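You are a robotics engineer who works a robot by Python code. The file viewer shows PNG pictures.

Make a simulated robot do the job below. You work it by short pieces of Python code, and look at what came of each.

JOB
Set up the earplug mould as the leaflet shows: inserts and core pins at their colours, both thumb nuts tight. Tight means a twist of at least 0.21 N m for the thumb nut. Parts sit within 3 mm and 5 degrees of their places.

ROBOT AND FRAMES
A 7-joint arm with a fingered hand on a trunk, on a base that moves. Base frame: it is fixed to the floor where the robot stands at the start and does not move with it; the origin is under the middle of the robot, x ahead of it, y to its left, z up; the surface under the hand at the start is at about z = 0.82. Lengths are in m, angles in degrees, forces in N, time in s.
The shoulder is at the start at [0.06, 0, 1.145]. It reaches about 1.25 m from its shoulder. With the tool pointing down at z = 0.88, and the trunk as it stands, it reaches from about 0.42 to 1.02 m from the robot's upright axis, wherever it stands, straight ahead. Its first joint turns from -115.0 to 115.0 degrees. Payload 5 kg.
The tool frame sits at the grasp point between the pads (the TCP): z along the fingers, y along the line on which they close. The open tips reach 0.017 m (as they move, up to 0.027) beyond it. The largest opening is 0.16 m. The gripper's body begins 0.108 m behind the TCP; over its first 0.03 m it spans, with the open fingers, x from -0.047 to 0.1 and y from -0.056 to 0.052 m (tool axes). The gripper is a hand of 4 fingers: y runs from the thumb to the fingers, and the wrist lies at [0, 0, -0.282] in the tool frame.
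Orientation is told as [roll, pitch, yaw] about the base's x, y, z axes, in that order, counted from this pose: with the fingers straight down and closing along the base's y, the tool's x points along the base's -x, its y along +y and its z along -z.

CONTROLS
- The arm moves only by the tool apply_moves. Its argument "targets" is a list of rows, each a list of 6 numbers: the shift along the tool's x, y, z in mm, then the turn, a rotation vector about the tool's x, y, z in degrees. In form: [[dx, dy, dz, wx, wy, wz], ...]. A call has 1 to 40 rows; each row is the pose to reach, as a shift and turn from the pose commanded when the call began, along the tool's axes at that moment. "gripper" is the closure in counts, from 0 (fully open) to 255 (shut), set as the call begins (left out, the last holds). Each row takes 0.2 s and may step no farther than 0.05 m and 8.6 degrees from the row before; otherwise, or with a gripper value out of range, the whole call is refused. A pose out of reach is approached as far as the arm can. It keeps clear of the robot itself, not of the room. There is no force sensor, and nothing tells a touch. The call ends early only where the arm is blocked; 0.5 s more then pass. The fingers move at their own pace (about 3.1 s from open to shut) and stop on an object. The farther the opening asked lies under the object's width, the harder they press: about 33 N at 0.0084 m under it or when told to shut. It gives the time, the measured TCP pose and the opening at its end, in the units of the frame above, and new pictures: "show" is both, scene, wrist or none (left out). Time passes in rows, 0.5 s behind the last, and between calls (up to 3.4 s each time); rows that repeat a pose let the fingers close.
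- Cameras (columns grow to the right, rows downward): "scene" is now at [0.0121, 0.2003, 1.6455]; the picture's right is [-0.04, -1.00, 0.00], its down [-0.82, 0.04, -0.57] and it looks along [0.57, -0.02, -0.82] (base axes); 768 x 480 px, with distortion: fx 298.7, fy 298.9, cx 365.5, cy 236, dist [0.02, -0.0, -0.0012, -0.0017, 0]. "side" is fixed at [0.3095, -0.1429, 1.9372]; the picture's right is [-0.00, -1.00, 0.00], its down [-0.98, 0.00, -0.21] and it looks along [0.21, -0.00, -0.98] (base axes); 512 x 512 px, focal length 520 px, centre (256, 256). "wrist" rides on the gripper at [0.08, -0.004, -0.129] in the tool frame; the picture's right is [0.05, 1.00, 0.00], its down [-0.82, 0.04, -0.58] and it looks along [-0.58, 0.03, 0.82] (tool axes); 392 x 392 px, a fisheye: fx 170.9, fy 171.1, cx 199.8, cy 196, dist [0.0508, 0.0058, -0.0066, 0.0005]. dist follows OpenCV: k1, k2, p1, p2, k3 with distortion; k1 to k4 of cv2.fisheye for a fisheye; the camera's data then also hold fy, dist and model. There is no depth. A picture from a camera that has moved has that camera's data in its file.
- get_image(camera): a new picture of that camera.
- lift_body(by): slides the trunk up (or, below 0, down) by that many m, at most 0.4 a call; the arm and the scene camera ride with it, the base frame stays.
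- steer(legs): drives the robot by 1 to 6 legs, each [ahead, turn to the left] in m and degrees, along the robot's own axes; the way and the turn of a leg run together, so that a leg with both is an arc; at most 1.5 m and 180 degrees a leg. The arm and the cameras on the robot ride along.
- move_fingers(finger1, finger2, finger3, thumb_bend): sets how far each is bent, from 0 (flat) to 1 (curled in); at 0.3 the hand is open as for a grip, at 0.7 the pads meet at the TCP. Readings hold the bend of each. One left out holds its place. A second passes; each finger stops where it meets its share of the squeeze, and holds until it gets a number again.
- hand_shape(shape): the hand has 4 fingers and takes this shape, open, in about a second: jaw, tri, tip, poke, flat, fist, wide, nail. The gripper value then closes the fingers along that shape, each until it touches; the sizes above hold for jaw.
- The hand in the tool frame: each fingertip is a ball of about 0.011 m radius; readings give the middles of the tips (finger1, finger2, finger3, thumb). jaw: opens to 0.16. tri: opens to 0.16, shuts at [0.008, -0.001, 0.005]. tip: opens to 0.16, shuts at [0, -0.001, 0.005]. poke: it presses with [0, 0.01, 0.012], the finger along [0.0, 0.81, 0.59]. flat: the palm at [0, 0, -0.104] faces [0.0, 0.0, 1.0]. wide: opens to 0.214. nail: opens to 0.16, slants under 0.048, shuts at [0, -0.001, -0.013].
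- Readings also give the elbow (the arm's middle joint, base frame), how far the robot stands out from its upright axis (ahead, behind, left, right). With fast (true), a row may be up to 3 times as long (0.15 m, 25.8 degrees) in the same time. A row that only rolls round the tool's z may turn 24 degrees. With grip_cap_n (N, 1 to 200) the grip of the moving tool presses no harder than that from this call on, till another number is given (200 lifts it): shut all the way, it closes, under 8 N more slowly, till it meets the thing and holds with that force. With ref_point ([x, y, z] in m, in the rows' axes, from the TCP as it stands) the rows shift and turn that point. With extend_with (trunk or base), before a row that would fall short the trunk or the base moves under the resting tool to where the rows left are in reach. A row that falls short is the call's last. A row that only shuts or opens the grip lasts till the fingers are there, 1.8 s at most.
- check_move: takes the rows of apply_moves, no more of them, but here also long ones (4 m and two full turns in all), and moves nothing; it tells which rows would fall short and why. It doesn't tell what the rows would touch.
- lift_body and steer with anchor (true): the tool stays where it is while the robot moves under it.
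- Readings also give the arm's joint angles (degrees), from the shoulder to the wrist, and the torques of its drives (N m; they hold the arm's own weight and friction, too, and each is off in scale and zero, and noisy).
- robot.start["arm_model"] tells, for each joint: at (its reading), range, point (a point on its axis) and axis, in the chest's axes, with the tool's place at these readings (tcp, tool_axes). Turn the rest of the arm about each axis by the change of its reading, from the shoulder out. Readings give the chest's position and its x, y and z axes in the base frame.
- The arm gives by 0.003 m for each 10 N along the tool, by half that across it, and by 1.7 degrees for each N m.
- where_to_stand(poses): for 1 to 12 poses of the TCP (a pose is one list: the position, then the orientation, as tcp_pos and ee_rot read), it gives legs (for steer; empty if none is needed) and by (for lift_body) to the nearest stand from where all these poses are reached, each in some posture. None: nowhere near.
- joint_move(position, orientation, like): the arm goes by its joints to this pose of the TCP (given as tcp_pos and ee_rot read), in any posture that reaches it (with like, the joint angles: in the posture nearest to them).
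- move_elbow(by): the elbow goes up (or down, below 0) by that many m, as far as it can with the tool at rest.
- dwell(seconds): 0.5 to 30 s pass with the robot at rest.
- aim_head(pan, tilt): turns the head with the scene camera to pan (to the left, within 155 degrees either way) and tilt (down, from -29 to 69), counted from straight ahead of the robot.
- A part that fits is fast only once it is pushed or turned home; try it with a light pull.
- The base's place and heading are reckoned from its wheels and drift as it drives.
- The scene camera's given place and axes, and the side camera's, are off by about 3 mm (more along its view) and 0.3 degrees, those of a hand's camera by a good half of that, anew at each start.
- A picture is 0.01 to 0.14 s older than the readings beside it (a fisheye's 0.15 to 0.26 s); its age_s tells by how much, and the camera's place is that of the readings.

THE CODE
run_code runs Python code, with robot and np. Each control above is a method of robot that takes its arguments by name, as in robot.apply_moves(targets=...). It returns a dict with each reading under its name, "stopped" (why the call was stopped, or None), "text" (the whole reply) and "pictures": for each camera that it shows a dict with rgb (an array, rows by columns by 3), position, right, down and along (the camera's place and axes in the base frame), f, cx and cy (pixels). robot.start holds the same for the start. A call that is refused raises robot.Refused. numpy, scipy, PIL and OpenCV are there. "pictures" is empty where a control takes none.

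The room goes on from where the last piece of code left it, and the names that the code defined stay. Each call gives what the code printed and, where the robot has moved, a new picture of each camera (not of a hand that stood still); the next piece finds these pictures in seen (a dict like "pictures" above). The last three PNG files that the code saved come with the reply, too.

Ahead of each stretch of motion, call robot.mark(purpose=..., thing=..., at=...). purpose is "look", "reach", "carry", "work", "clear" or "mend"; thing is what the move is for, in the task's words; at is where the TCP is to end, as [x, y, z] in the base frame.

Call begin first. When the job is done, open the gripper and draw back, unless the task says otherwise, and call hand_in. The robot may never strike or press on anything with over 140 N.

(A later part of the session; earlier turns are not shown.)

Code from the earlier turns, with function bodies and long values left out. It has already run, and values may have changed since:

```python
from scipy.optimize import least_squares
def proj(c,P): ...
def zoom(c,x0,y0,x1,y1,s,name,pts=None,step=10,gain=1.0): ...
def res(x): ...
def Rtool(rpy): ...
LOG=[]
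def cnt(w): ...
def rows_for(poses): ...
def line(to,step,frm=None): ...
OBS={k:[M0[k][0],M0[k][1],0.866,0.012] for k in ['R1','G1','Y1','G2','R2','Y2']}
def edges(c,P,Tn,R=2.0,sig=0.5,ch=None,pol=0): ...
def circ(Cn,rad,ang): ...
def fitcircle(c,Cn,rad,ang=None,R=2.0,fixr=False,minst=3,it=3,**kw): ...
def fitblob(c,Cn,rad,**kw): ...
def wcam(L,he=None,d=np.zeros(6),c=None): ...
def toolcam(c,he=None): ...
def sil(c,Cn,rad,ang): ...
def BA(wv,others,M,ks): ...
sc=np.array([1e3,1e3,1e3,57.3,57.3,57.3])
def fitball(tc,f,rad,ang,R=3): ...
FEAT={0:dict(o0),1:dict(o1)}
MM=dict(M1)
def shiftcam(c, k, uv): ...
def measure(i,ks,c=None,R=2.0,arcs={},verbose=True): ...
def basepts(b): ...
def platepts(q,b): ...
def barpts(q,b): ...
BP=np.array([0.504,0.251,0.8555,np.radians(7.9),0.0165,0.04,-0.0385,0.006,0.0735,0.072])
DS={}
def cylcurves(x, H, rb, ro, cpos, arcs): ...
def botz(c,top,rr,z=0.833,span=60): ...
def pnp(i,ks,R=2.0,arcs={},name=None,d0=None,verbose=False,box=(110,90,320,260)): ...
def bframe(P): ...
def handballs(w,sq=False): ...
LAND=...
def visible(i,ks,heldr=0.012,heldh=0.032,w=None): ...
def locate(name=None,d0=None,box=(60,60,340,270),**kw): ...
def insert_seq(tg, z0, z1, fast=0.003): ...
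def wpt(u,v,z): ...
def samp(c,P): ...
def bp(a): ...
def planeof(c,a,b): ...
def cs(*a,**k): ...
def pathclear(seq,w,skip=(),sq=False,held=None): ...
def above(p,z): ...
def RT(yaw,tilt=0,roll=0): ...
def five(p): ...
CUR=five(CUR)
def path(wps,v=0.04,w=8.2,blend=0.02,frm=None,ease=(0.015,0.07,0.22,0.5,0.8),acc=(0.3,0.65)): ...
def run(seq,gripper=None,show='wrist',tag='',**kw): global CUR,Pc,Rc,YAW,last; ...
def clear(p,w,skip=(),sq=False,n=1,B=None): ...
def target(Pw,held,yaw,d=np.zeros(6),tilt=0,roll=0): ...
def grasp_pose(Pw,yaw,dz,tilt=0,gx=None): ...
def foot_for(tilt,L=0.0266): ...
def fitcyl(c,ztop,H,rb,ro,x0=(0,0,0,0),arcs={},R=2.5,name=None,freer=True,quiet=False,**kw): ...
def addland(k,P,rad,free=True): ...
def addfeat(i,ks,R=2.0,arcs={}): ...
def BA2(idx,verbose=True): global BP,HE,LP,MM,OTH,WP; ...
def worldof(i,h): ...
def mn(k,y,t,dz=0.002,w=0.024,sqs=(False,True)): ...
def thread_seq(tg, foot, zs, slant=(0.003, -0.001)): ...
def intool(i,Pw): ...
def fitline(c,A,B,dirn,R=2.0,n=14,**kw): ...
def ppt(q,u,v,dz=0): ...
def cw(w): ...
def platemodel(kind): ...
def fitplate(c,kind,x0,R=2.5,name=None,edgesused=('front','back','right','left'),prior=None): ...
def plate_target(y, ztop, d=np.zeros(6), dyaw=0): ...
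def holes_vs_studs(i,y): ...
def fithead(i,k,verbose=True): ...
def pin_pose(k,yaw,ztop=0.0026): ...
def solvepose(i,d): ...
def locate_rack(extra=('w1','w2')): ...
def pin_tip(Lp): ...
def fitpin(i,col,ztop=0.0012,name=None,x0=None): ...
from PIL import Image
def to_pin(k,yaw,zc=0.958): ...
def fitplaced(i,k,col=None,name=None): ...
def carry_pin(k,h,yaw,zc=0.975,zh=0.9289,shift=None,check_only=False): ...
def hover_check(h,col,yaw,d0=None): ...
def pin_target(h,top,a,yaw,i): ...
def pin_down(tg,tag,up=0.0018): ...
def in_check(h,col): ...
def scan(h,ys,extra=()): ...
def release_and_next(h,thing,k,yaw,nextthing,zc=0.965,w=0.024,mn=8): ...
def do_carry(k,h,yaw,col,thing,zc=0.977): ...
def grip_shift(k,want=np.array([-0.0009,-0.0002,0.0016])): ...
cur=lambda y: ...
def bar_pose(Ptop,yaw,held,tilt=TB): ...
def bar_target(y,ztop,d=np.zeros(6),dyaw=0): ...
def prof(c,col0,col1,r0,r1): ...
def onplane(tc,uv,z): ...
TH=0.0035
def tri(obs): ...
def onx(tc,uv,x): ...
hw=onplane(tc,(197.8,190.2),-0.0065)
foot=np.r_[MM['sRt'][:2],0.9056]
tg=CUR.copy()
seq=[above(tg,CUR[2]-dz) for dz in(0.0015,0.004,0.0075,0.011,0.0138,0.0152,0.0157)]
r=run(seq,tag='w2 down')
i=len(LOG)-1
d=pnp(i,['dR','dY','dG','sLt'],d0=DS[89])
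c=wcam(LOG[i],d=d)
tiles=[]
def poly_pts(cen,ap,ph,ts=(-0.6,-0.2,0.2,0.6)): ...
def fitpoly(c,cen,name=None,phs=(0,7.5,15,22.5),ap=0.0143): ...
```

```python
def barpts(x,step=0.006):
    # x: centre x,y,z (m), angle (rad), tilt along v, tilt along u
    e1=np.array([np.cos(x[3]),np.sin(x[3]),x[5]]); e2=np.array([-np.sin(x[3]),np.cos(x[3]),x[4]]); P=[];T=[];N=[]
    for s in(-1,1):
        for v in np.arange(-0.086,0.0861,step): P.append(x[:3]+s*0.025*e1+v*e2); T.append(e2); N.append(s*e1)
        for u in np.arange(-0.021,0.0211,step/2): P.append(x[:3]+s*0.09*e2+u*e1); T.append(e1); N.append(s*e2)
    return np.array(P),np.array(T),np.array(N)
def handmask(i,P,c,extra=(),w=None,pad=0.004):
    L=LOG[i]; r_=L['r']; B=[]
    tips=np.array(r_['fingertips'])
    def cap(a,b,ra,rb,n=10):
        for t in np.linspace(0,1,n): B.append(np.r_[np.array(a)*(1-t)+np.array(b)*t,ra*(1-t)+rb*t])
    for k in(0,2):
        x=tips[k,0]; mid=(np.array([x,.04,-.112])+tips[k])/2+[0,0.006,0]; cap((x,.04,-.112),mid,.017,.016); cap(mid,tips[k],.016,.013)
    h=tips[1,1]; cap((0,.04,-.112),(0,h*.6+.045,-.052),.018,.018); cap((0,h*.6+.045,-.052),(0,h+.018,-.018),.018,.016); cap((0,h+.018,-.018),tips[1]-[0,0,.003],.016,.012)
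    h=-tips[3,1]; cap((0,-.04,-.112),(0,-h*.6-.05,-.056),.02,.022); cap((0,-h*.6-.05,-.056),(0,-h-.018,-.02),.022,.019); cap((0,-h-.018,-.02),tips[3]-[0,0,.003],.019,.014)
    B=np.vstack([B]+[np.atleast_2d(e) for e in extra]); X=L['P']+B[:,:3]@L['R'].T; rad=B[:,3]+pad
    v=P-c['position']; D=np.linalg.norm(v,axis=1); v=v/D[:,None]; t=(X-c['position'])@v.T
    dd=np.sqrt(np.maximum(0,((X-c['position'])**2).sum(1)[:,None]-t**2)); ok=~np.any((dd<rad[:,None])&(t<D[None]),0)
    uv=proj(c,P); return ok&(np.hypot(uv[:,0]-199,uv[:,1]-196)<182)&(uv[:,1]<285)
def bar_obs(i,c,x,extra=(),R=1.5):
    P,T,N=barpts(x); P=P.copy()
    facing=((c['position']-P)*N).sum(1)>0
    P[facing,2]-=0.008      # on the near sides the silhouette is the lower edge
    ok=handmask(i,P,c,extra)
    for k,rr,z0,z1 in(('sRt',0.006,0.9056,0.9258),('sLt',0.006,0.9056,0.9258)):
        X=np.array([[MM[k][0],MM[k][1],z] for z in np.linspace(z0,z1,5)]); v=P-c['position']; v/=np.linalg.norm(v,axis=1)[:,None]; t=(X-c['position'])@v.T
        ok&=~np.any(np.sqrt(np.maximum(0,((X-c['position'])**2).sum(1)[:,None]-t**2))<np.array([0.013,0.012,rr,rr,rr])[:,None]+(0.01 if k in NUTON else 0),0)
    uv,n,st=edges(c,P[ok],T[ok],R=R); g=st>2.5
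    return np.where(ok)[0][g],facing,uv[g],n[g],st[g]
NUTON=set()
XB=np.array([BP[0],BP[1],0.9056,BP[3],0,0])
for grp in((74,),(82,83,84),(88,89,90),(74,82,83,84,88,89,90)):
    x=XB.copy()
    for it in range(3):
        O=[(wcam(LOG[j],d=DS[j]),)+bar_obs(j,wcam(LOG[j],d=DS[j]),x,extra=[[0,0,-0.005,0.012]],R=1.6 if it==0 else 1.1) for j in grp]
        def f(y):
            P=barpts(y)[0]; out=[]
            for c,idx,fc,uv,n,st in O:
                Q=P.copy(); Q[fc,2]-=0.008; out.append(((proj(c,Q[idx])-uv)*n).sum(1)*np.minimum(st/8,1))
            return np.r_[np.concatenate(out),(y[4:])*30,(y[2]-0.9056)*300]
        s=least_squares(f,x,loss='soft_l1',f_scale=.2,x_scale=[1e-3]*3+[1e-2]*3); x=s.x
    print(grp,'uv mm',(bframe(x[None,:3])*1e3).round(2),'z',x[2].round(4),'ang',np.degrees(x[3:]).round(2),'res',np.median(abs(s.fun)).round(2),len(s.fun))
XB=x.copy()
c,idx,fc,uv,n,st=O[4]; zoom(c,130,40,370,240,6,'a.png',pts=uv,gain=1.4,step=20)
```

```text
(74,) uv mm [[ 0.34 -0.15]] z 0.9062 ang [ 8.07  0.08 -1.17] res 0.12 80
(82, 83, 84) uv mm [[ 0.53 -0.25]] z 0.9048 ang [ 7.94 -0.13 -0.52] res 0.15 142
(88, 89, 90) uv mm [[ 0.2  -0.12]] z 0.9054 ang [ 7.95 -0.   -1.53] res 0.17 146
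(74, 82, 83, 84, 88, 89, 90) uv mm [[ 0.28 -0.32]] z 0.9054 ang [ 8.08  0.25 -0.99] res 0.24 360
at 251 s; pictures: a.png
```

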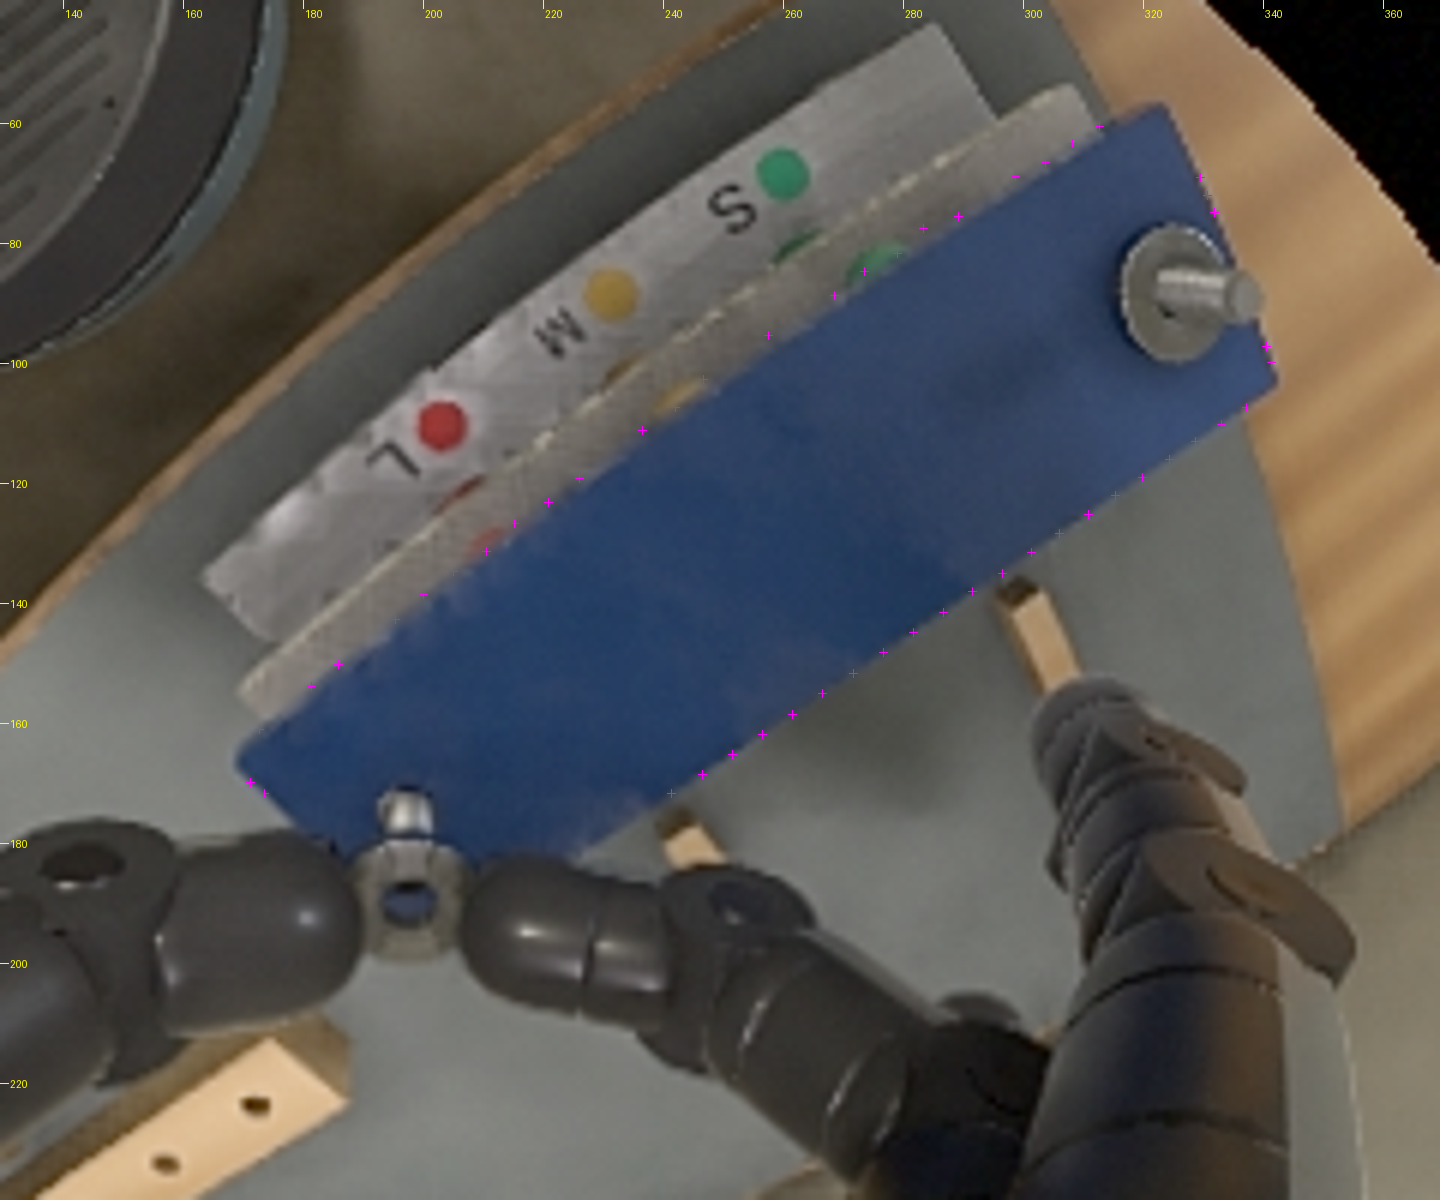

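```python
XB=np.r_[XB[:2],0.9054,np.radians(8.0),0,0]
MM['nB'][:2]+=[0.0002,0.0]
robot.mark(purpose='clear',thing='washer',at=[round(float(x),4) for x in above(CUR,0.955)[:3]])
seq=[CUR.copy()]+[above(CUR,z) for z in(0.912,0.930,0.948,0.955)]
r=run(seq,gripper=cnt(0.025),tag='off w2')
i=len(LOG)-1; d=pnp(i,['dR','dY','dG','sLt','sRt']); c=wcam(LOG[i],d=d)
zoom(c,170,135,230,190,16,'b.png',pts=np.vstack([proj(c,circ(np.r_[MM['sRt'][:2],0.9092],0.0105,np.arange(0,360,20.))[0]),proj(c,[MM['sRt']])]),gain=1.6,step=5)
gn=target([MM['nB'][0],MM['nB'][1],0.8452],np.array([-0.0003,-0.0006,0.0]),9,np.array([0.0002,0.0003,0,0,0,0])); print(gn)
seq=path([np.r_[0.548,0.05,0.945,-5,0,0],above(gn,0.90),gn],v=0.024,blend=[0.04,0.03])
a_=CUR; t=0
for s_ in seq:
    out=[]
    for f in(.25,.5,.75,1):
        out.append(clear(a_+(s_-a_)*f+np.r_[0,0,0.003,0,0,0],max(0.038,0.16-0.047*(t+0.2*f)),skip=('mat',))[0])
    t+=0.2; a_=s_; print(s_.round(4),min(out))
```

```text
91 off w2 rows 5 t 253.3 cmd [  0.5139   0.1798   0.955  -35.       0.       0.    ] err mm [ 0.8 -0.4 -0.4] [0.1 0.1 0.2] w 0.0253 [0.02, 0.69, 0.02, 0.54] 
pose 91 [-0.71  0.62 -0.52 -0.03 -0.01  0.32] n 4 of 5 rms px 0.1 ['sRt']
[ 0.5614 -0.0102  0.8452  9.      0.      0.    ]
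[  0.5156   0.1733   0.9545 -33.4975   0.       0.    ] (46, 'bar')
[  0.5193   0.1592   0.9534 -30.2421   0.       0.    ] (42, 'bar')
[  0.525    0.1375   0.9517 -25.2338   0.       0.    ] (38, 'bar')
[  0.5307   0.1159   0.9501 -20.2254   0.       0.    ] (33, 'sRt')
[  0.5364   0.0942   0.9484 -15.2171   0.       0.    ] (31, 'bar')
[  0.542    0.0726   0.9458 -10.2272   0.       0.    ] (32, 'bar')
[ 0.5473  0.0516  0.9399 -5.3654  0.      0.    ] (23, 'sRt')
[ 0.552   0.0318  0.9304 -0.7741  0.      0.    ] (18, 'sRt')
[0.5561 0.0137 0.9179 3.4429 0.     0.    ] (20, 'sRt')
[ 0.5595 -0.0016  0.902   7.0082  0.      0.    ] (29, 'bar')
[ 0.5613 -0.0095  0.8812  8.8474  0.      0.    ] (22, 'rack')
[ 0.5614 -0.0102  0.8633  9.      0.      0.    ] (14, 'rack')
[ 0.5614 -0.0102  0.8521  9.      0.      0.    ] (5, 'nB')
[ 0.5614 -0.0102  0.8471  9.      0.      0.    ] (4, 'nB')
[ 0.5614 -0.0102  0.8455  9.      0.      0.    ] (4, 'nB')
[ 0.5614 -0.0102  0.8452  9.      0.      0.    ] (4, 'nB')
at 253 s; pictures: scene, wrist, side, b.png
```

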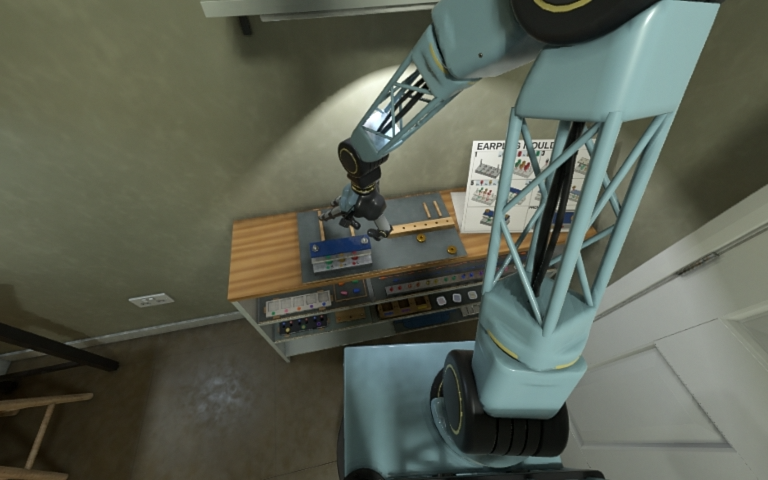

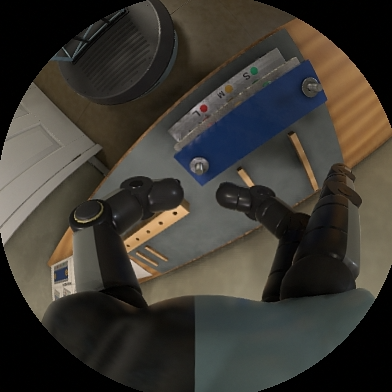

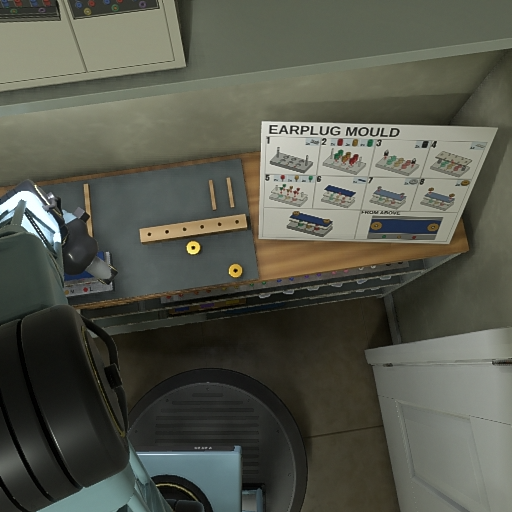

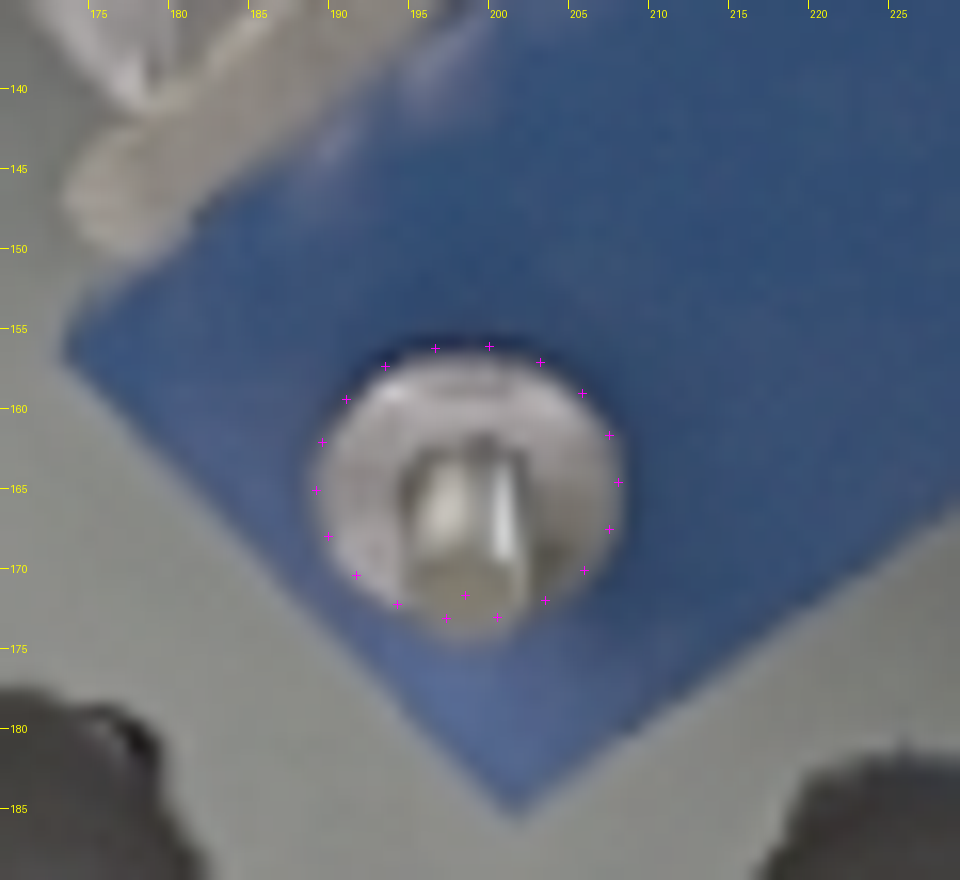

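```python
robot.mark(purpose='reach',thing='thumb nut',at=[round(float(x),4) for x in gn[:3]])
r=robot.hand_shape(shape='tip'); print(r['grip_width'],r['time_s'])
r=run(seq,gripper=cnt(0.038),grip_cap_n=10,tag='at nB'); print(r['fingertips'],r['joint torques'])
i=len(LOG)-1; DS[i]=np.zeros(6)
def fitnut(c,z,xy=(-0.0005,-0.0006),name=None,phs=(0,7.5,15,22.5),hole=True):
    """nut's top face in the tool frame; returns centre, phase"""
    tc=toolcam(c); best=None
    for ph in phs:
        x=np.array([xy[0]*1e3,xy[1]*1e3,14.0,ph])
        def cur(y):
            P,T=poly_pts(np.array([y[0]/1e3,y[1]/1e3,z]),y[2]/1e3,y[3]); return P,T
        for it in range(4):
            P,Tn=cur(x); keep=abs(P[:,1]-x[1]/1e3)<0.0105
            uv,n,st=edges(tc,P,Tn,R=2.0 if it==0 else 1.1); wt=np.minimum(st/np.median(st[keep]),1)*keep
            s=least_squares(lambda y:np.r_[wt*((proj(tc,cur(y)[0])-uv)*n).sum(1),(y[2]-14)*1.0],x,loss='soft_l1',f_scale=.15); x=s.x
        if best is None or s.cost<best[0]: best=(s.cost,x.copy(),uv[keep])
    cost,x,uv=best; cen=np.array([x[0]/1e3,x[1]/1e3,z]); print('nut in tool',(cen*1e3).round(2),'ap',x[2].round(2),'phase',(x[3]%30).round(1),'cost',round(cost,2))
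    if name: zoom(c,170,155,230,215,16,name,pts=np.vstack([uv,proj(tc,[cen])]),gain=1.5,step=5)
    return cen,x[3]%30
print(intool(i,MM['nB'])*1e3)
fitnut(r['pictures']['wrist'],intool(i,MM['nB'])[2],name='a.png')
cost,x,uv=fitpoly(wcam(LOG[i],d=DS[i]),MM['nB']); print(x-np.r_[MM['nB'][:2]*1e3,0,0])
```

```text
0.1593 254.2
92 at nB rows 16 t 258.0 cmd [ 0.5614 -0.0102  0.8452  9.      0.      0.    ] err mm [ 1.  -0.4  2.9] [-0.3 -0.1  0.1] w 0.0385 [0.03, 0.61, 0.01, 0.6] 
[[0.0292, 0.1212, -0.012], [-0.0001, 0.0295, 0.0059], [-0.0304, 0.1243, -0.0135], [-0.0006, -0.0323, 0.004]] [0.7, -27.26, 4.91, -7.5, 0.11, -0.18, -0.38]
[-0.5445 -0.335   0.5503]
nut in tool [ 0.65 -0.55  0.55] ap 14.33 phase 8.1 cost 0.2
[-1.1319 -0.3134 14.3449 31.8036]
at 258 s; pictures: scene, wrist, side, a.png
```

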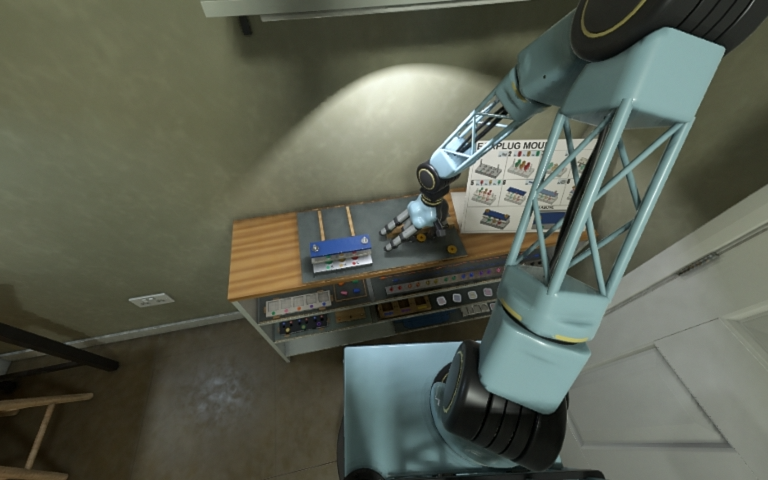

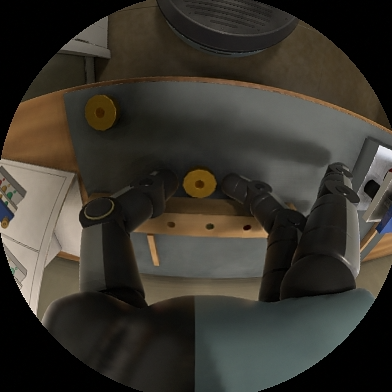

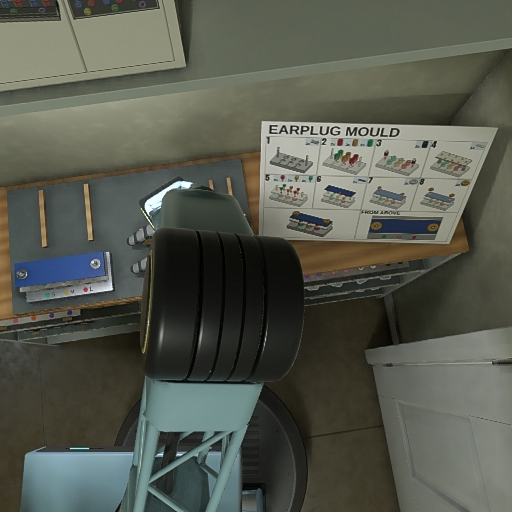

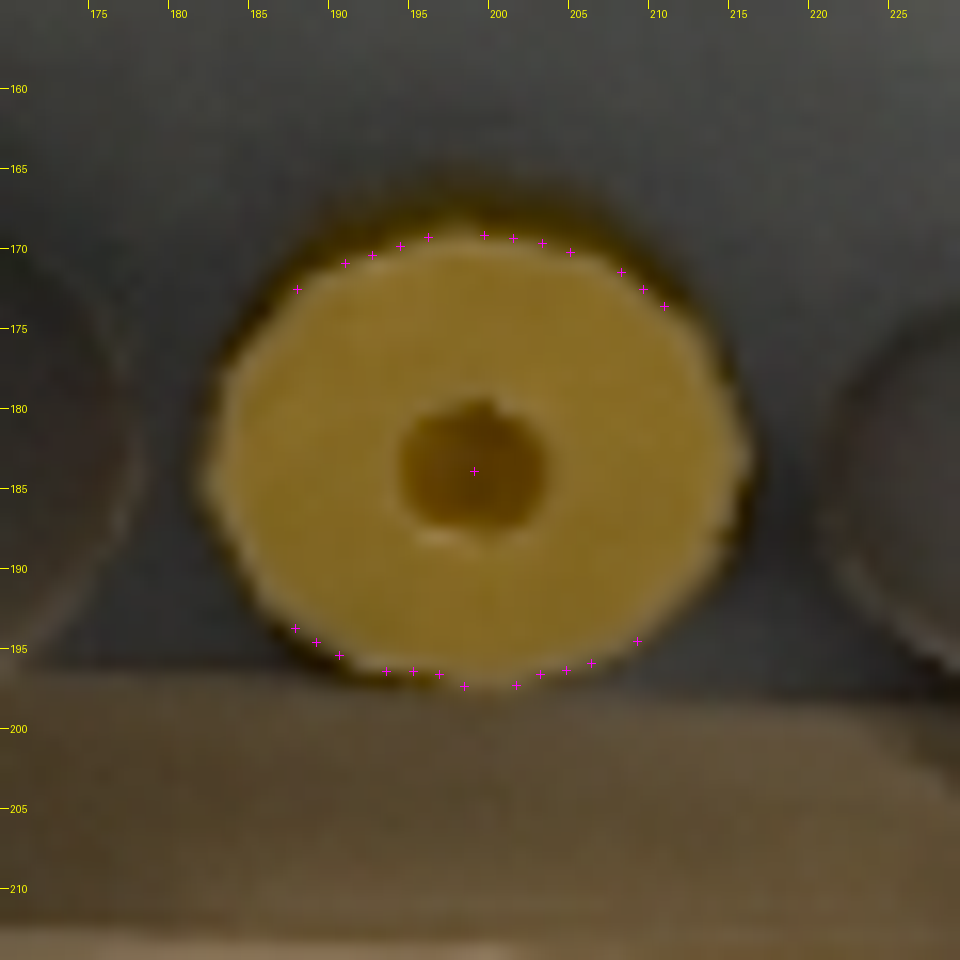

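```python
robot.mark(purpose='carry',thing='thumb nut',at=[round(float(x),4) for x in MM['sRt']])
g=CUR.copy()
seq=[g]*4+[g+np.r_[0,0,dz,0,0,0] for dz in(0.006,0.018,0.034,0.044)]
r=run(seq,gripper=cnt(0.016),grip_cap_n=10,tag='lift nB'); print(r['fingertips'],r['joint torques'])
LAND.discard('nB'); OBS.pop('nB')
cen,ph=fitnut(r['pictures']['wrist'],0.002,name='a.png')
```

```text
93 lift nB rows 8 t 260.1 cmd [ 0.5614 -0.0102  0.8892  9.      0.      0.    ] err mm [ 1.4 -0.6  1.7] [-0.1 -0.2  0.2] w 0.0261 [0.16, 0.65, 0.24, 0.63] 
[[0.0298, 0.1067, -0.0008], [0.0004, 0.021, 0.0058], [-0.03, 0.0976, 0.0038], [0.0001, -0.025, 0.0047]] [0.1, -27.88, 6.47, -9.58, 0.22, 0.16, -0.3]
nut in tool [-0.08 -0.35  2.  ] ap 14.46 phase 12.3 cost 0.26
at 260 s; pictures: scene, wrist, side, a.png
```

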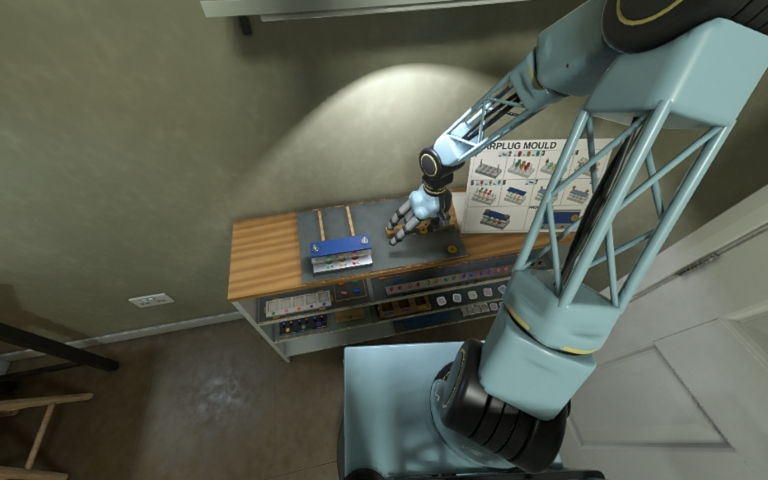

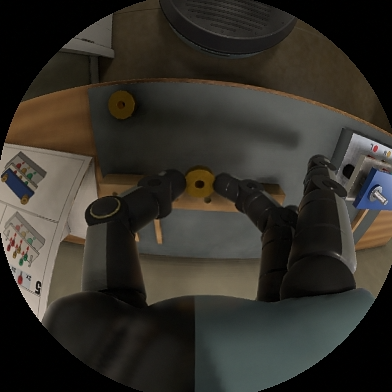

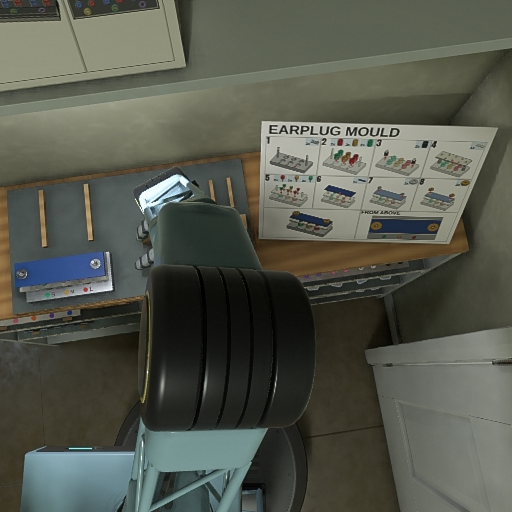

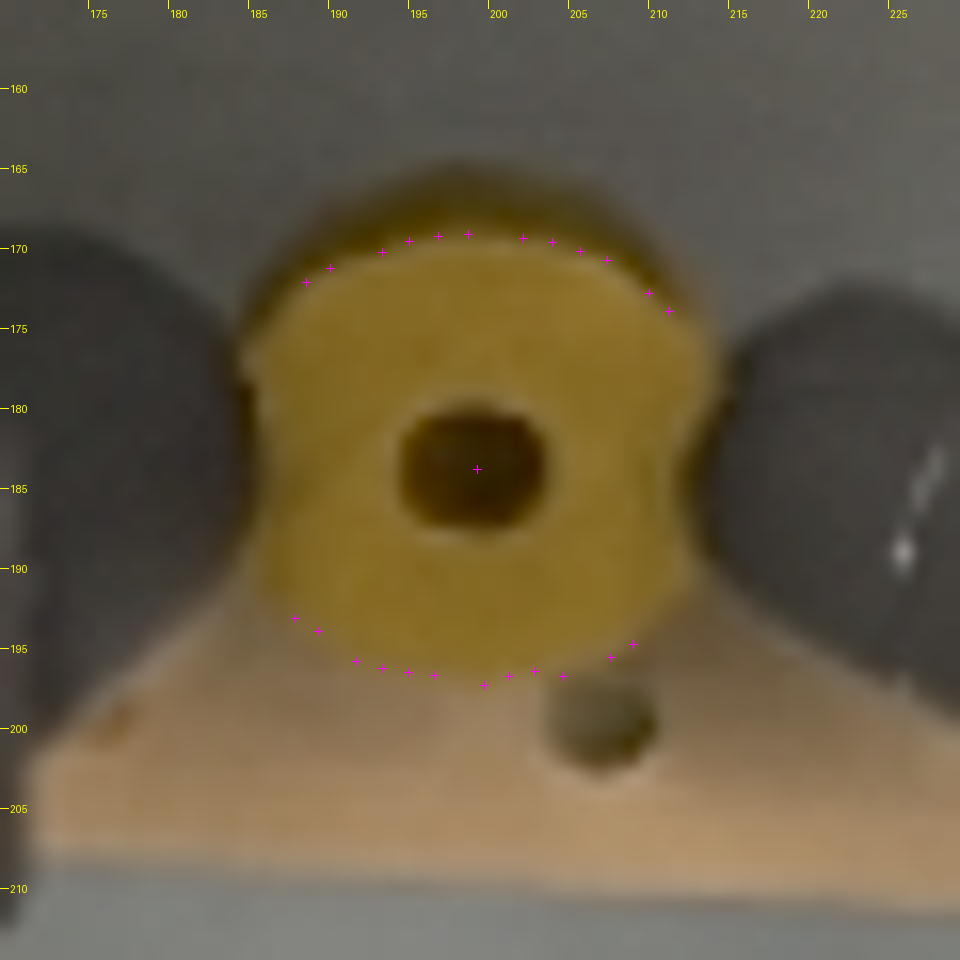

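```python
i=92; d=np.array([0,0,0.001,0,0,0.])
c=wcam(LOG[i],d=d); ob={}
for k in('nA','nB'):
    cost,x,uv=fitpoly(c,MM[k],phs=(1,),ap=0.0143); ob[k]=proj(c,[np.r_[x[:2]/1e3,MM[k][2]]])[0]; print(k,x-np.r_[MM[k][:2]*1e3,0,0])
s=least_squares(lambda d:np.r_[((proj(wcam(LOG[i],d=d),[MM[k] for k in ob])-np.array(list(ob.values())))/0.15).ravel(),d[:3]/[0.0007,0.0007,0.002],d[3:]/np.radians(0.2)],d,x_scale=1e-3); DS[i]=s.x; print((s.x*sc).round(2), intool(92,MM['nB'])*1e3)
zn=intool(92,MM['nB'])[2]
cen,ph=fitnut(LOG[93]['r']['pictures']['wrist'],zn)
NH=0.013; Y0=116
tg=target(MM['sRt']+[0,0,0.005],cen+[0,0,NH],Y0,np.array([0,0.0003,0,0,0,0])); print(tg)
seq=path([above(CUR,0.945)+np.r_[0,0,0,15,0,0],above(tg,0.972)-np.r_[0,0,0,8,0,0],tg],v=0.034,w=12,blend=[0.03,0.025])
for s_ in seq: print(s_.round(4),cs(s_,0.028,sq=True,n=2), round(np.hypot(*(s_[:2]-MM['sRt'][:2])),3))
print(robot.check_move(targets=rows_for([(p[:3],RT(*p[3:])) for p in seq]))['text'])
```

```text
nA [ 0.2133  0.1135 14.4375  0.2617]
nB [-0.5366 -0.1904 14.4564  1.81  ]
[-0.01  0.1   1.82  0.06 -0.04 -0.19] [-0.5408 -0.4326  2.3684]
nut in tool [-0.31 -0.39  2.37] ap 14.48 phase 7.8 cost 0.23
[  0.5138   0.1778   0.9461 116.       0.       0.    ]
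[ 0.5614 -0.0102  0.899  11.6385  0.      0.    ] 27rack/50mat 0.195
[ 0.5614 -0.01    0.9203 17.4174  0.      0.    ] 50rack/66bar 0.194
[ 0.5582  0.0024  0.9435 28.7479  0.      0.    ] 60bar/66sRt 0.182
[ 0.5522  0.0263  0.9502 40.2951  0.      0.    ] 47bar/47sRt 0.157
[ 0.5456  0.0521  0.9539 51.8422  0.      0.    ] 39bar/41sRt 0.13
[ 0.5391  0.0779  0.9577 63.3894  0.      0.    ] 45bar/49sRt 0.104
[ 0.5325  0.1038  0.9614 74.9366  0.      0.    ] 58bar/60sRt 0.077
[ 0.526   0.1296  0.9651 86.4838  0.      0.    ] 45sRt/50bar 0.05
[ 0.5194  0.1554  0.9687 98.031   0.      0.    ] 36sRt/47bar 0.024
[  0.5149   0.1732   0.9672 107.2687   0.       0.    ] 31sRt/45bar 0.005
[  0.5138   0.1778   0.9561 112.912    0.       0.    ] 21sRt/34bar 0.001
[  0.5138   0.1778   0.9489 115.1394   0.       0.    ] 17sRt/26bar 0.001
[  0.5138   0.1778   0.9466 115.8481   0.       0.    ] 15sRt/24bar 0.001
[  0.5138   0.1778   0.9461 116.       0.       0.    ] 15sRt/24bar 0.001
every row is in reach
fingertips at the last pose, as now bent (base frame): [[0.432, 0.104, 0.948], [0.496, 0.169, 0.941], [0.413, 0.162, 0.943], [0.537, 0.189, 0.943]]
at 260 s; pictures: scene, wrist, side
```

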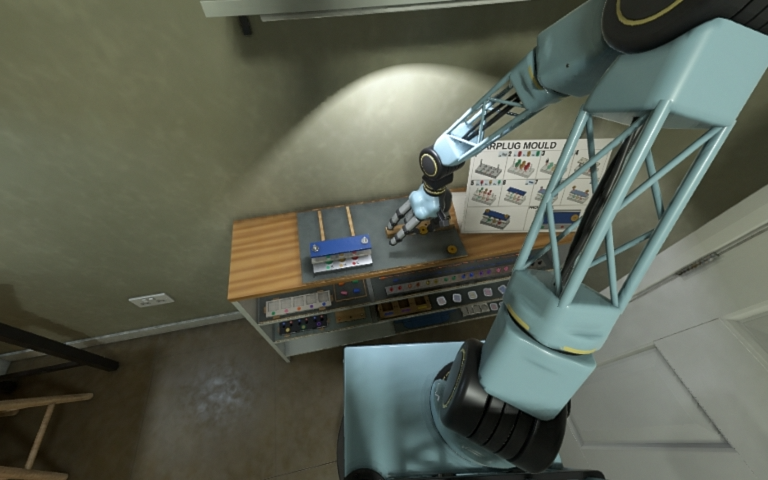

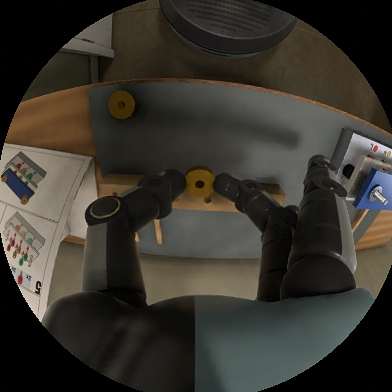

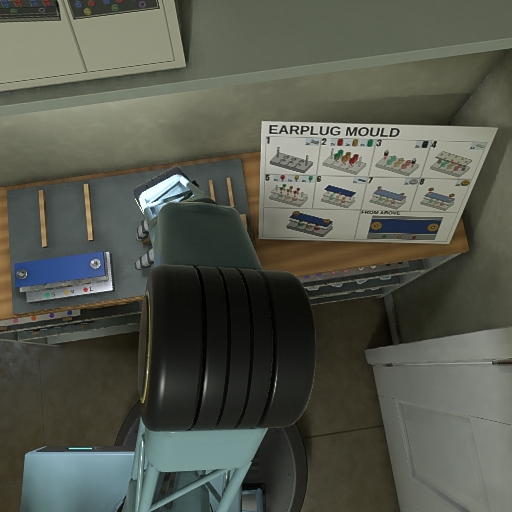

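```python
robot.mark(purpose='carry',thing='thumb nut',at=[round(float(x),4) for x in tg[:3]])
try:
    r=run(seq,tag='nB over sR')
except robot.Refused as e:
    print('refused',e)
    seq=path([above(CUR,0.945)+np.r_[0,0,0,15,0,0],above(tg,0.972)-np.r_[0,0,0,8,0,0],tg],v=0.034,w=8.2,blend=[0.03,0.025]); r=run(seq,tag='nB over sR')
print(r['fingertips'],r['joint torques'],r['joint angles'],r["joints allow a turn about the tool's z of"])
i=len(LOG)-1
cen,ph=fitnut(r['pictures']['wrist'],zn)
def pnpbar(i,d0=None,extra=(),name=None,marks=('sLt','sRt'),usefacing=False):
    d=np.zeros(6) if d0 is None else np.array(d0); L=LOG[i]
    for it in range(3):
        c=wcam(L,d=d); idx,fc,uv,n,st=bar_obs(i,c,XB,extra=extra,R=2.0 if it==0 else 1.2)
        Q=barpts(XB)[0]; Q[fc,2]-=0.008; wt=np.minimum(st/8,1)*np.where(fc[idx],0.3,1)
        ks=[k for k in marks if handmask(i,MM[k][None],c,extra)[0]]
        FEAT[i]={}
        if ks: measure(i,ks,c=c,R=1.6,verbose=False)
        o=FEAT[i]
        def f(d):
            cc=wcam(L,d=d); e=[((proj(cc,Q[idx])-uv)*n).sum(1)*wt/0.5]
            for k in o: e.append((proj(cc,[MM[k]])[0]-o[k])/0.2)
            return np.r_[np.concatenate(e),d[:3]/[0.0007,0.0007,0.001],d[3:]/np.radians(0.2)]
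        s=least_squares(f,d,loss='soft_l1',x_scale=1e-3); d=s.x
    DS[i]=d; print('bar pose',i,(d*sc).round(2),'n',len(idx),list(o),'med px',(np.median(abs(s.fun[:len(idx)]))*0.5).round(2))
    if name: zoom(wcam(L,d=d),70,40,330,260,5.5,name,pts=np.vstack([uv,proj(wcam(L,d=d),[MM[k] for k in marks])]),gain=1.4,step=20)
    return d
NUTB=[[0,0,0.004,0.0165],[0,0,0.010,0.013]]
d=pnpbar(i,extra=NUTB,name='a.png'); c=wcam(LOG[i],d=d)
wc=np.r_[MM['sRt'][:2],0.9092]
zoom(c,175,140,225,205,16,'b.png',pts=np.vstack([proj(c,circ(wc,0.0105,np.arange(0,360,20.))[0]),proj(c,circ(wc,0.004,np.arange(0,360,30.))[0]),proj(c,[MM['sRt']])]),gain=1.6,step=5)
print(((worldof(i,cen+[0,0,NH])-MM['sRt'])*1e3).round(2))
```

```text
refused row 3 steps farther than a row can; nothing moved
94 nB over sR rows 18 t 264.1 cmd [  0.5138   0.1778   0.9461 116.       0.       0.    ] err mm [1.2 0.1 1. ] [-0.1  0.  -0. ] w 0.026 [0.15, 0.65, 0.27, 0.63] 
[[0.0298, 0.1067, -0.0008], [0.0004, 0.021, 0.0058], [-0.0296, 0.0942, 0.0043], [0.0001, -0.025, 0.0047]] [0.54, -24.24, 11.22, -9.71, 0.0, 0.28, -0.14] [30.8, 36.8, 63.8, 128.5, -49.2, 45.3, -139.1] [360.0, -50.0]
nut in tool [-1.04 -0.65  2.37] ap 13.85 phase 29.7 cost 0.27
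bar pose 94 [-0.8  -0.15 -0.22 -0.03  0.   -0.03] n 52 ['sLt'] med px 0.07
[-0.89  0.31  4.77]
at 264 s; pictures: scene, wrist, side, a.png, b.png
```

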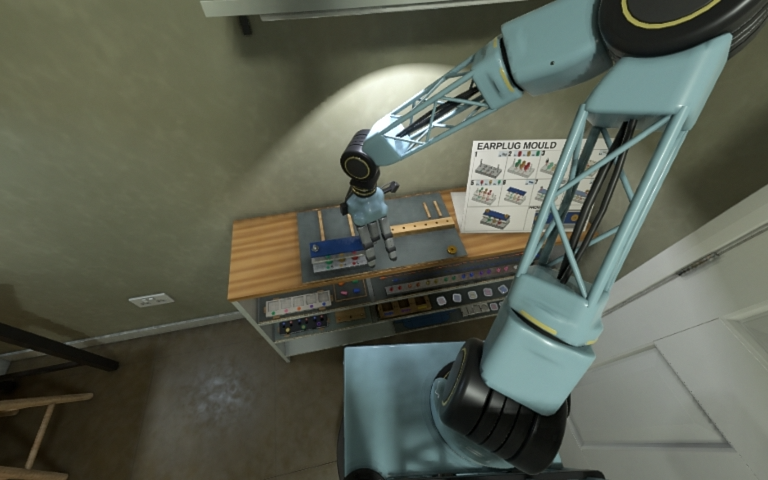

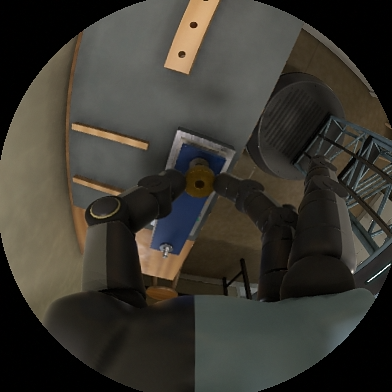

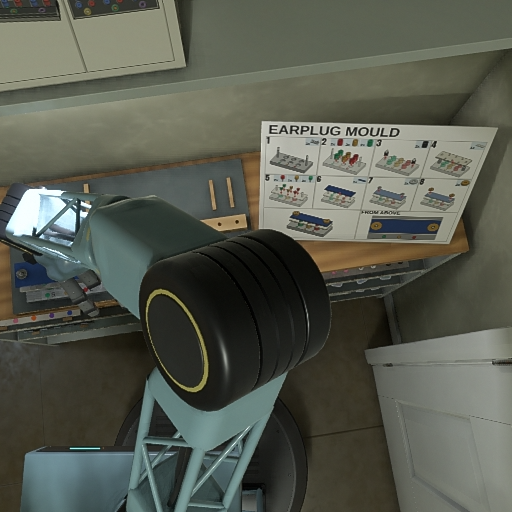

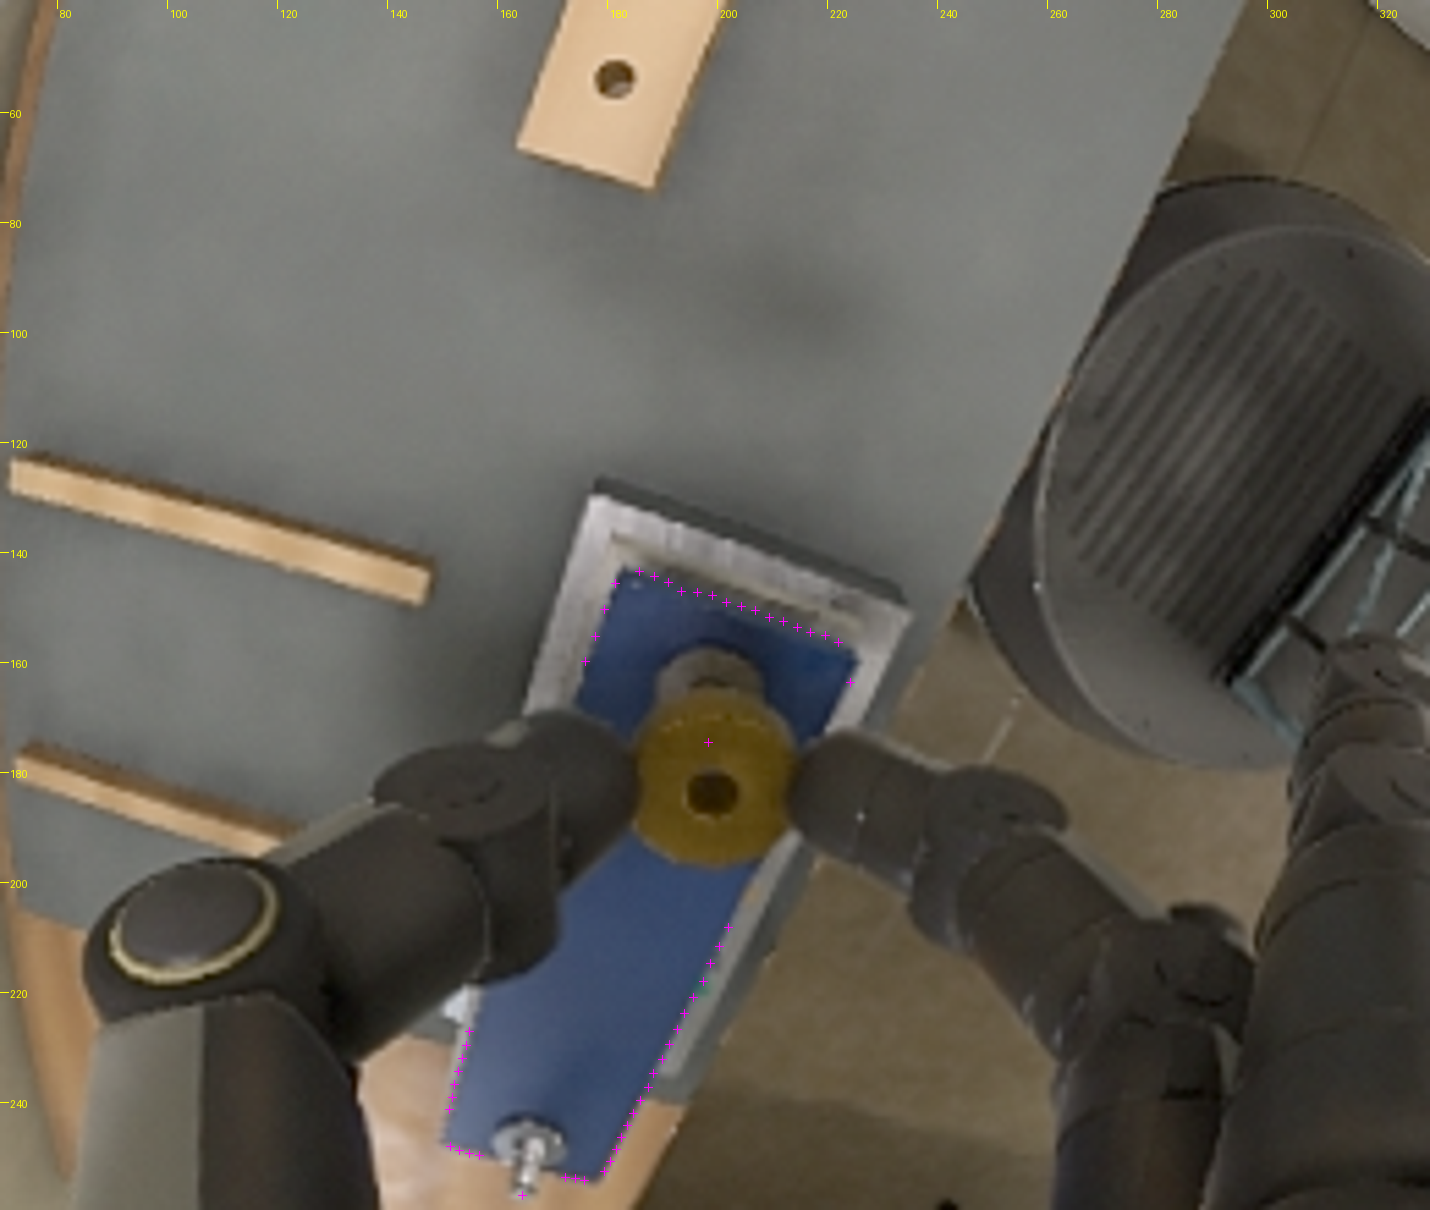

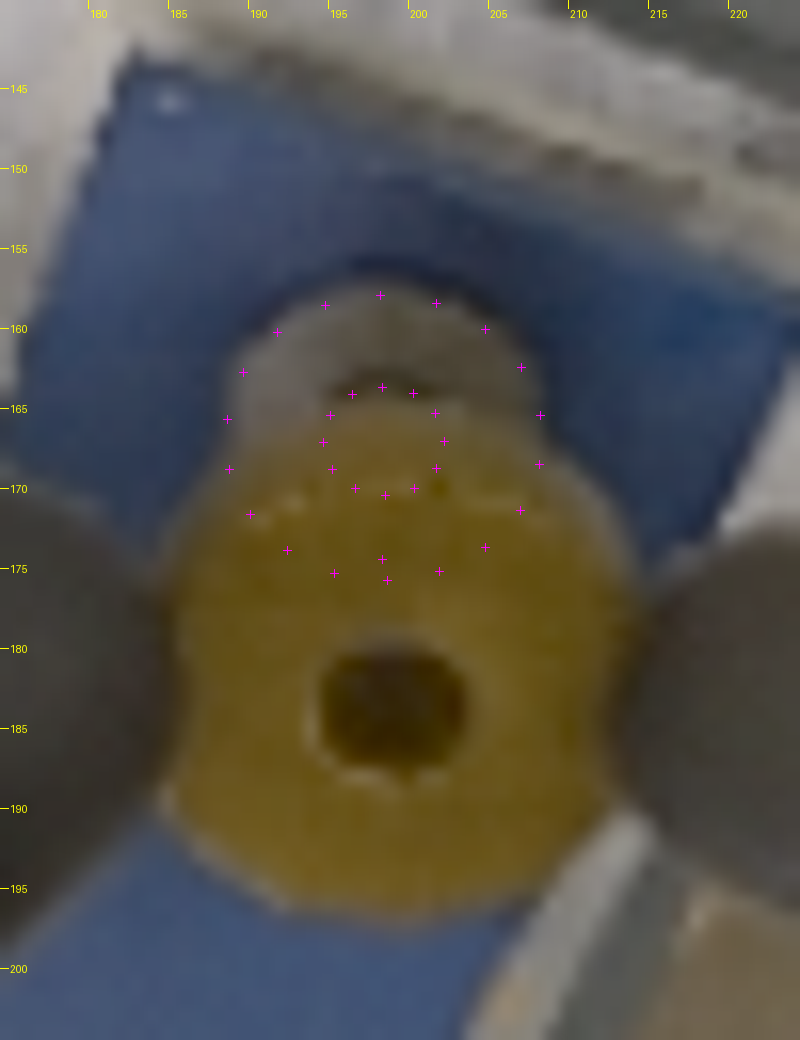

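```python
def nuthole(c,z,x0=(-0.0003,-0.0005)):
    tc=toolcam(c); P,rr,e,uv=fitcircle(tc,np.r_[x0,z],0.004,R=1.6); return P,rr,e,proj(tc,[P])[0]
for j in(92,93,94): print(j,[np.round(v*1e3,2) if k<2 else np.round(v,2) for k,v in enumerate(nuthole(LOG[j]['r']['pictures']['wrist'],zn))])
cen=np.array([-0.0003,-0.00055,zn])
e=worldof(94,cen+[0,0,NH])-MM['sRt']; print(e*1e3)
tg=CUR.copy(); tg[:2]-=e[:2]; zc0=CUR[2]-e[2]; print('TCP z at first touch',zc0)
seq=[above(tg,zc0+dz) for dz in(0.0034,0.0018,0.0004,-0.001,-0.0022,-0.003)]
r=run(seq,tag='nB on tip'); print(r['fingertips'],r['joint torques'])
i=len(LOG)-1
d=pnpbar(i,d0=DS[94],extra=NUTB); c=wcam(LOG[i],d=d); print(nuthole(r['pictures']['wrist'],zn))
zoom(c,175,140,225,205,16,'b.png',pts=np.vstack([proj(c,circ(wc,0.0105,np.arange(0,360,20.))[0]),proj(c,[MM['sRt']])]),gain=1.6,step=5)
print(((worldof(i,cen+[0,0,NH])-MM['sRt'])*1e3).round(2))
```

```text
92 [array([-0.38, -0.52,  2.37]), np.float64(4.17), np.float64(0.11), array([199.11, 183.91])]
93 [array([-0.39, -0.52,  2.37]), np.float64(4.17), np.float64(0.09), array([199.11, 183.93])]
94 [array([-0.35, -0.47,  2.37]), np.float64(4.16), np.float64(0.1), array([199.17, 183.89])]
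[-0.6494 -0.3992  4.7752]
TCP z at first touch 0.9413733822612463
95 nB on tip rows 6 t 265.4 cmd [  0.5144   0.1782   0.9384 116.       0.       0.    ] err mm [ 0.7 -0.4  0.8] [-0.1  0.  -0. ] w 0.0253 [0.15, 0.65, 0.27, 0.64] 
[[0.0298, 0.1067, -0.0008], [0.0004, 0.021, 0.0058], [-0.0296, 0.0942, 0.0043], [0.0001, -0.025, 0.0047]] [-0.46, -24.37, 10.27, -10.66, -0.02, 0.0, -0.16]
bar pose 95 [-0.64  0.42  0.87  0.11 -0.01  0.16] n 53 ['sLt'] med px 0.1
(array([-0.0004, -0.0004,  0.0024]), np.float64(0.0041078907244889865), 0.11652474783032406, array([199.2605, 183.8952]))
[ 0.16  0.6  -1.9 ]
at 265 s; pictures: scene, wrist, side, b.png
```

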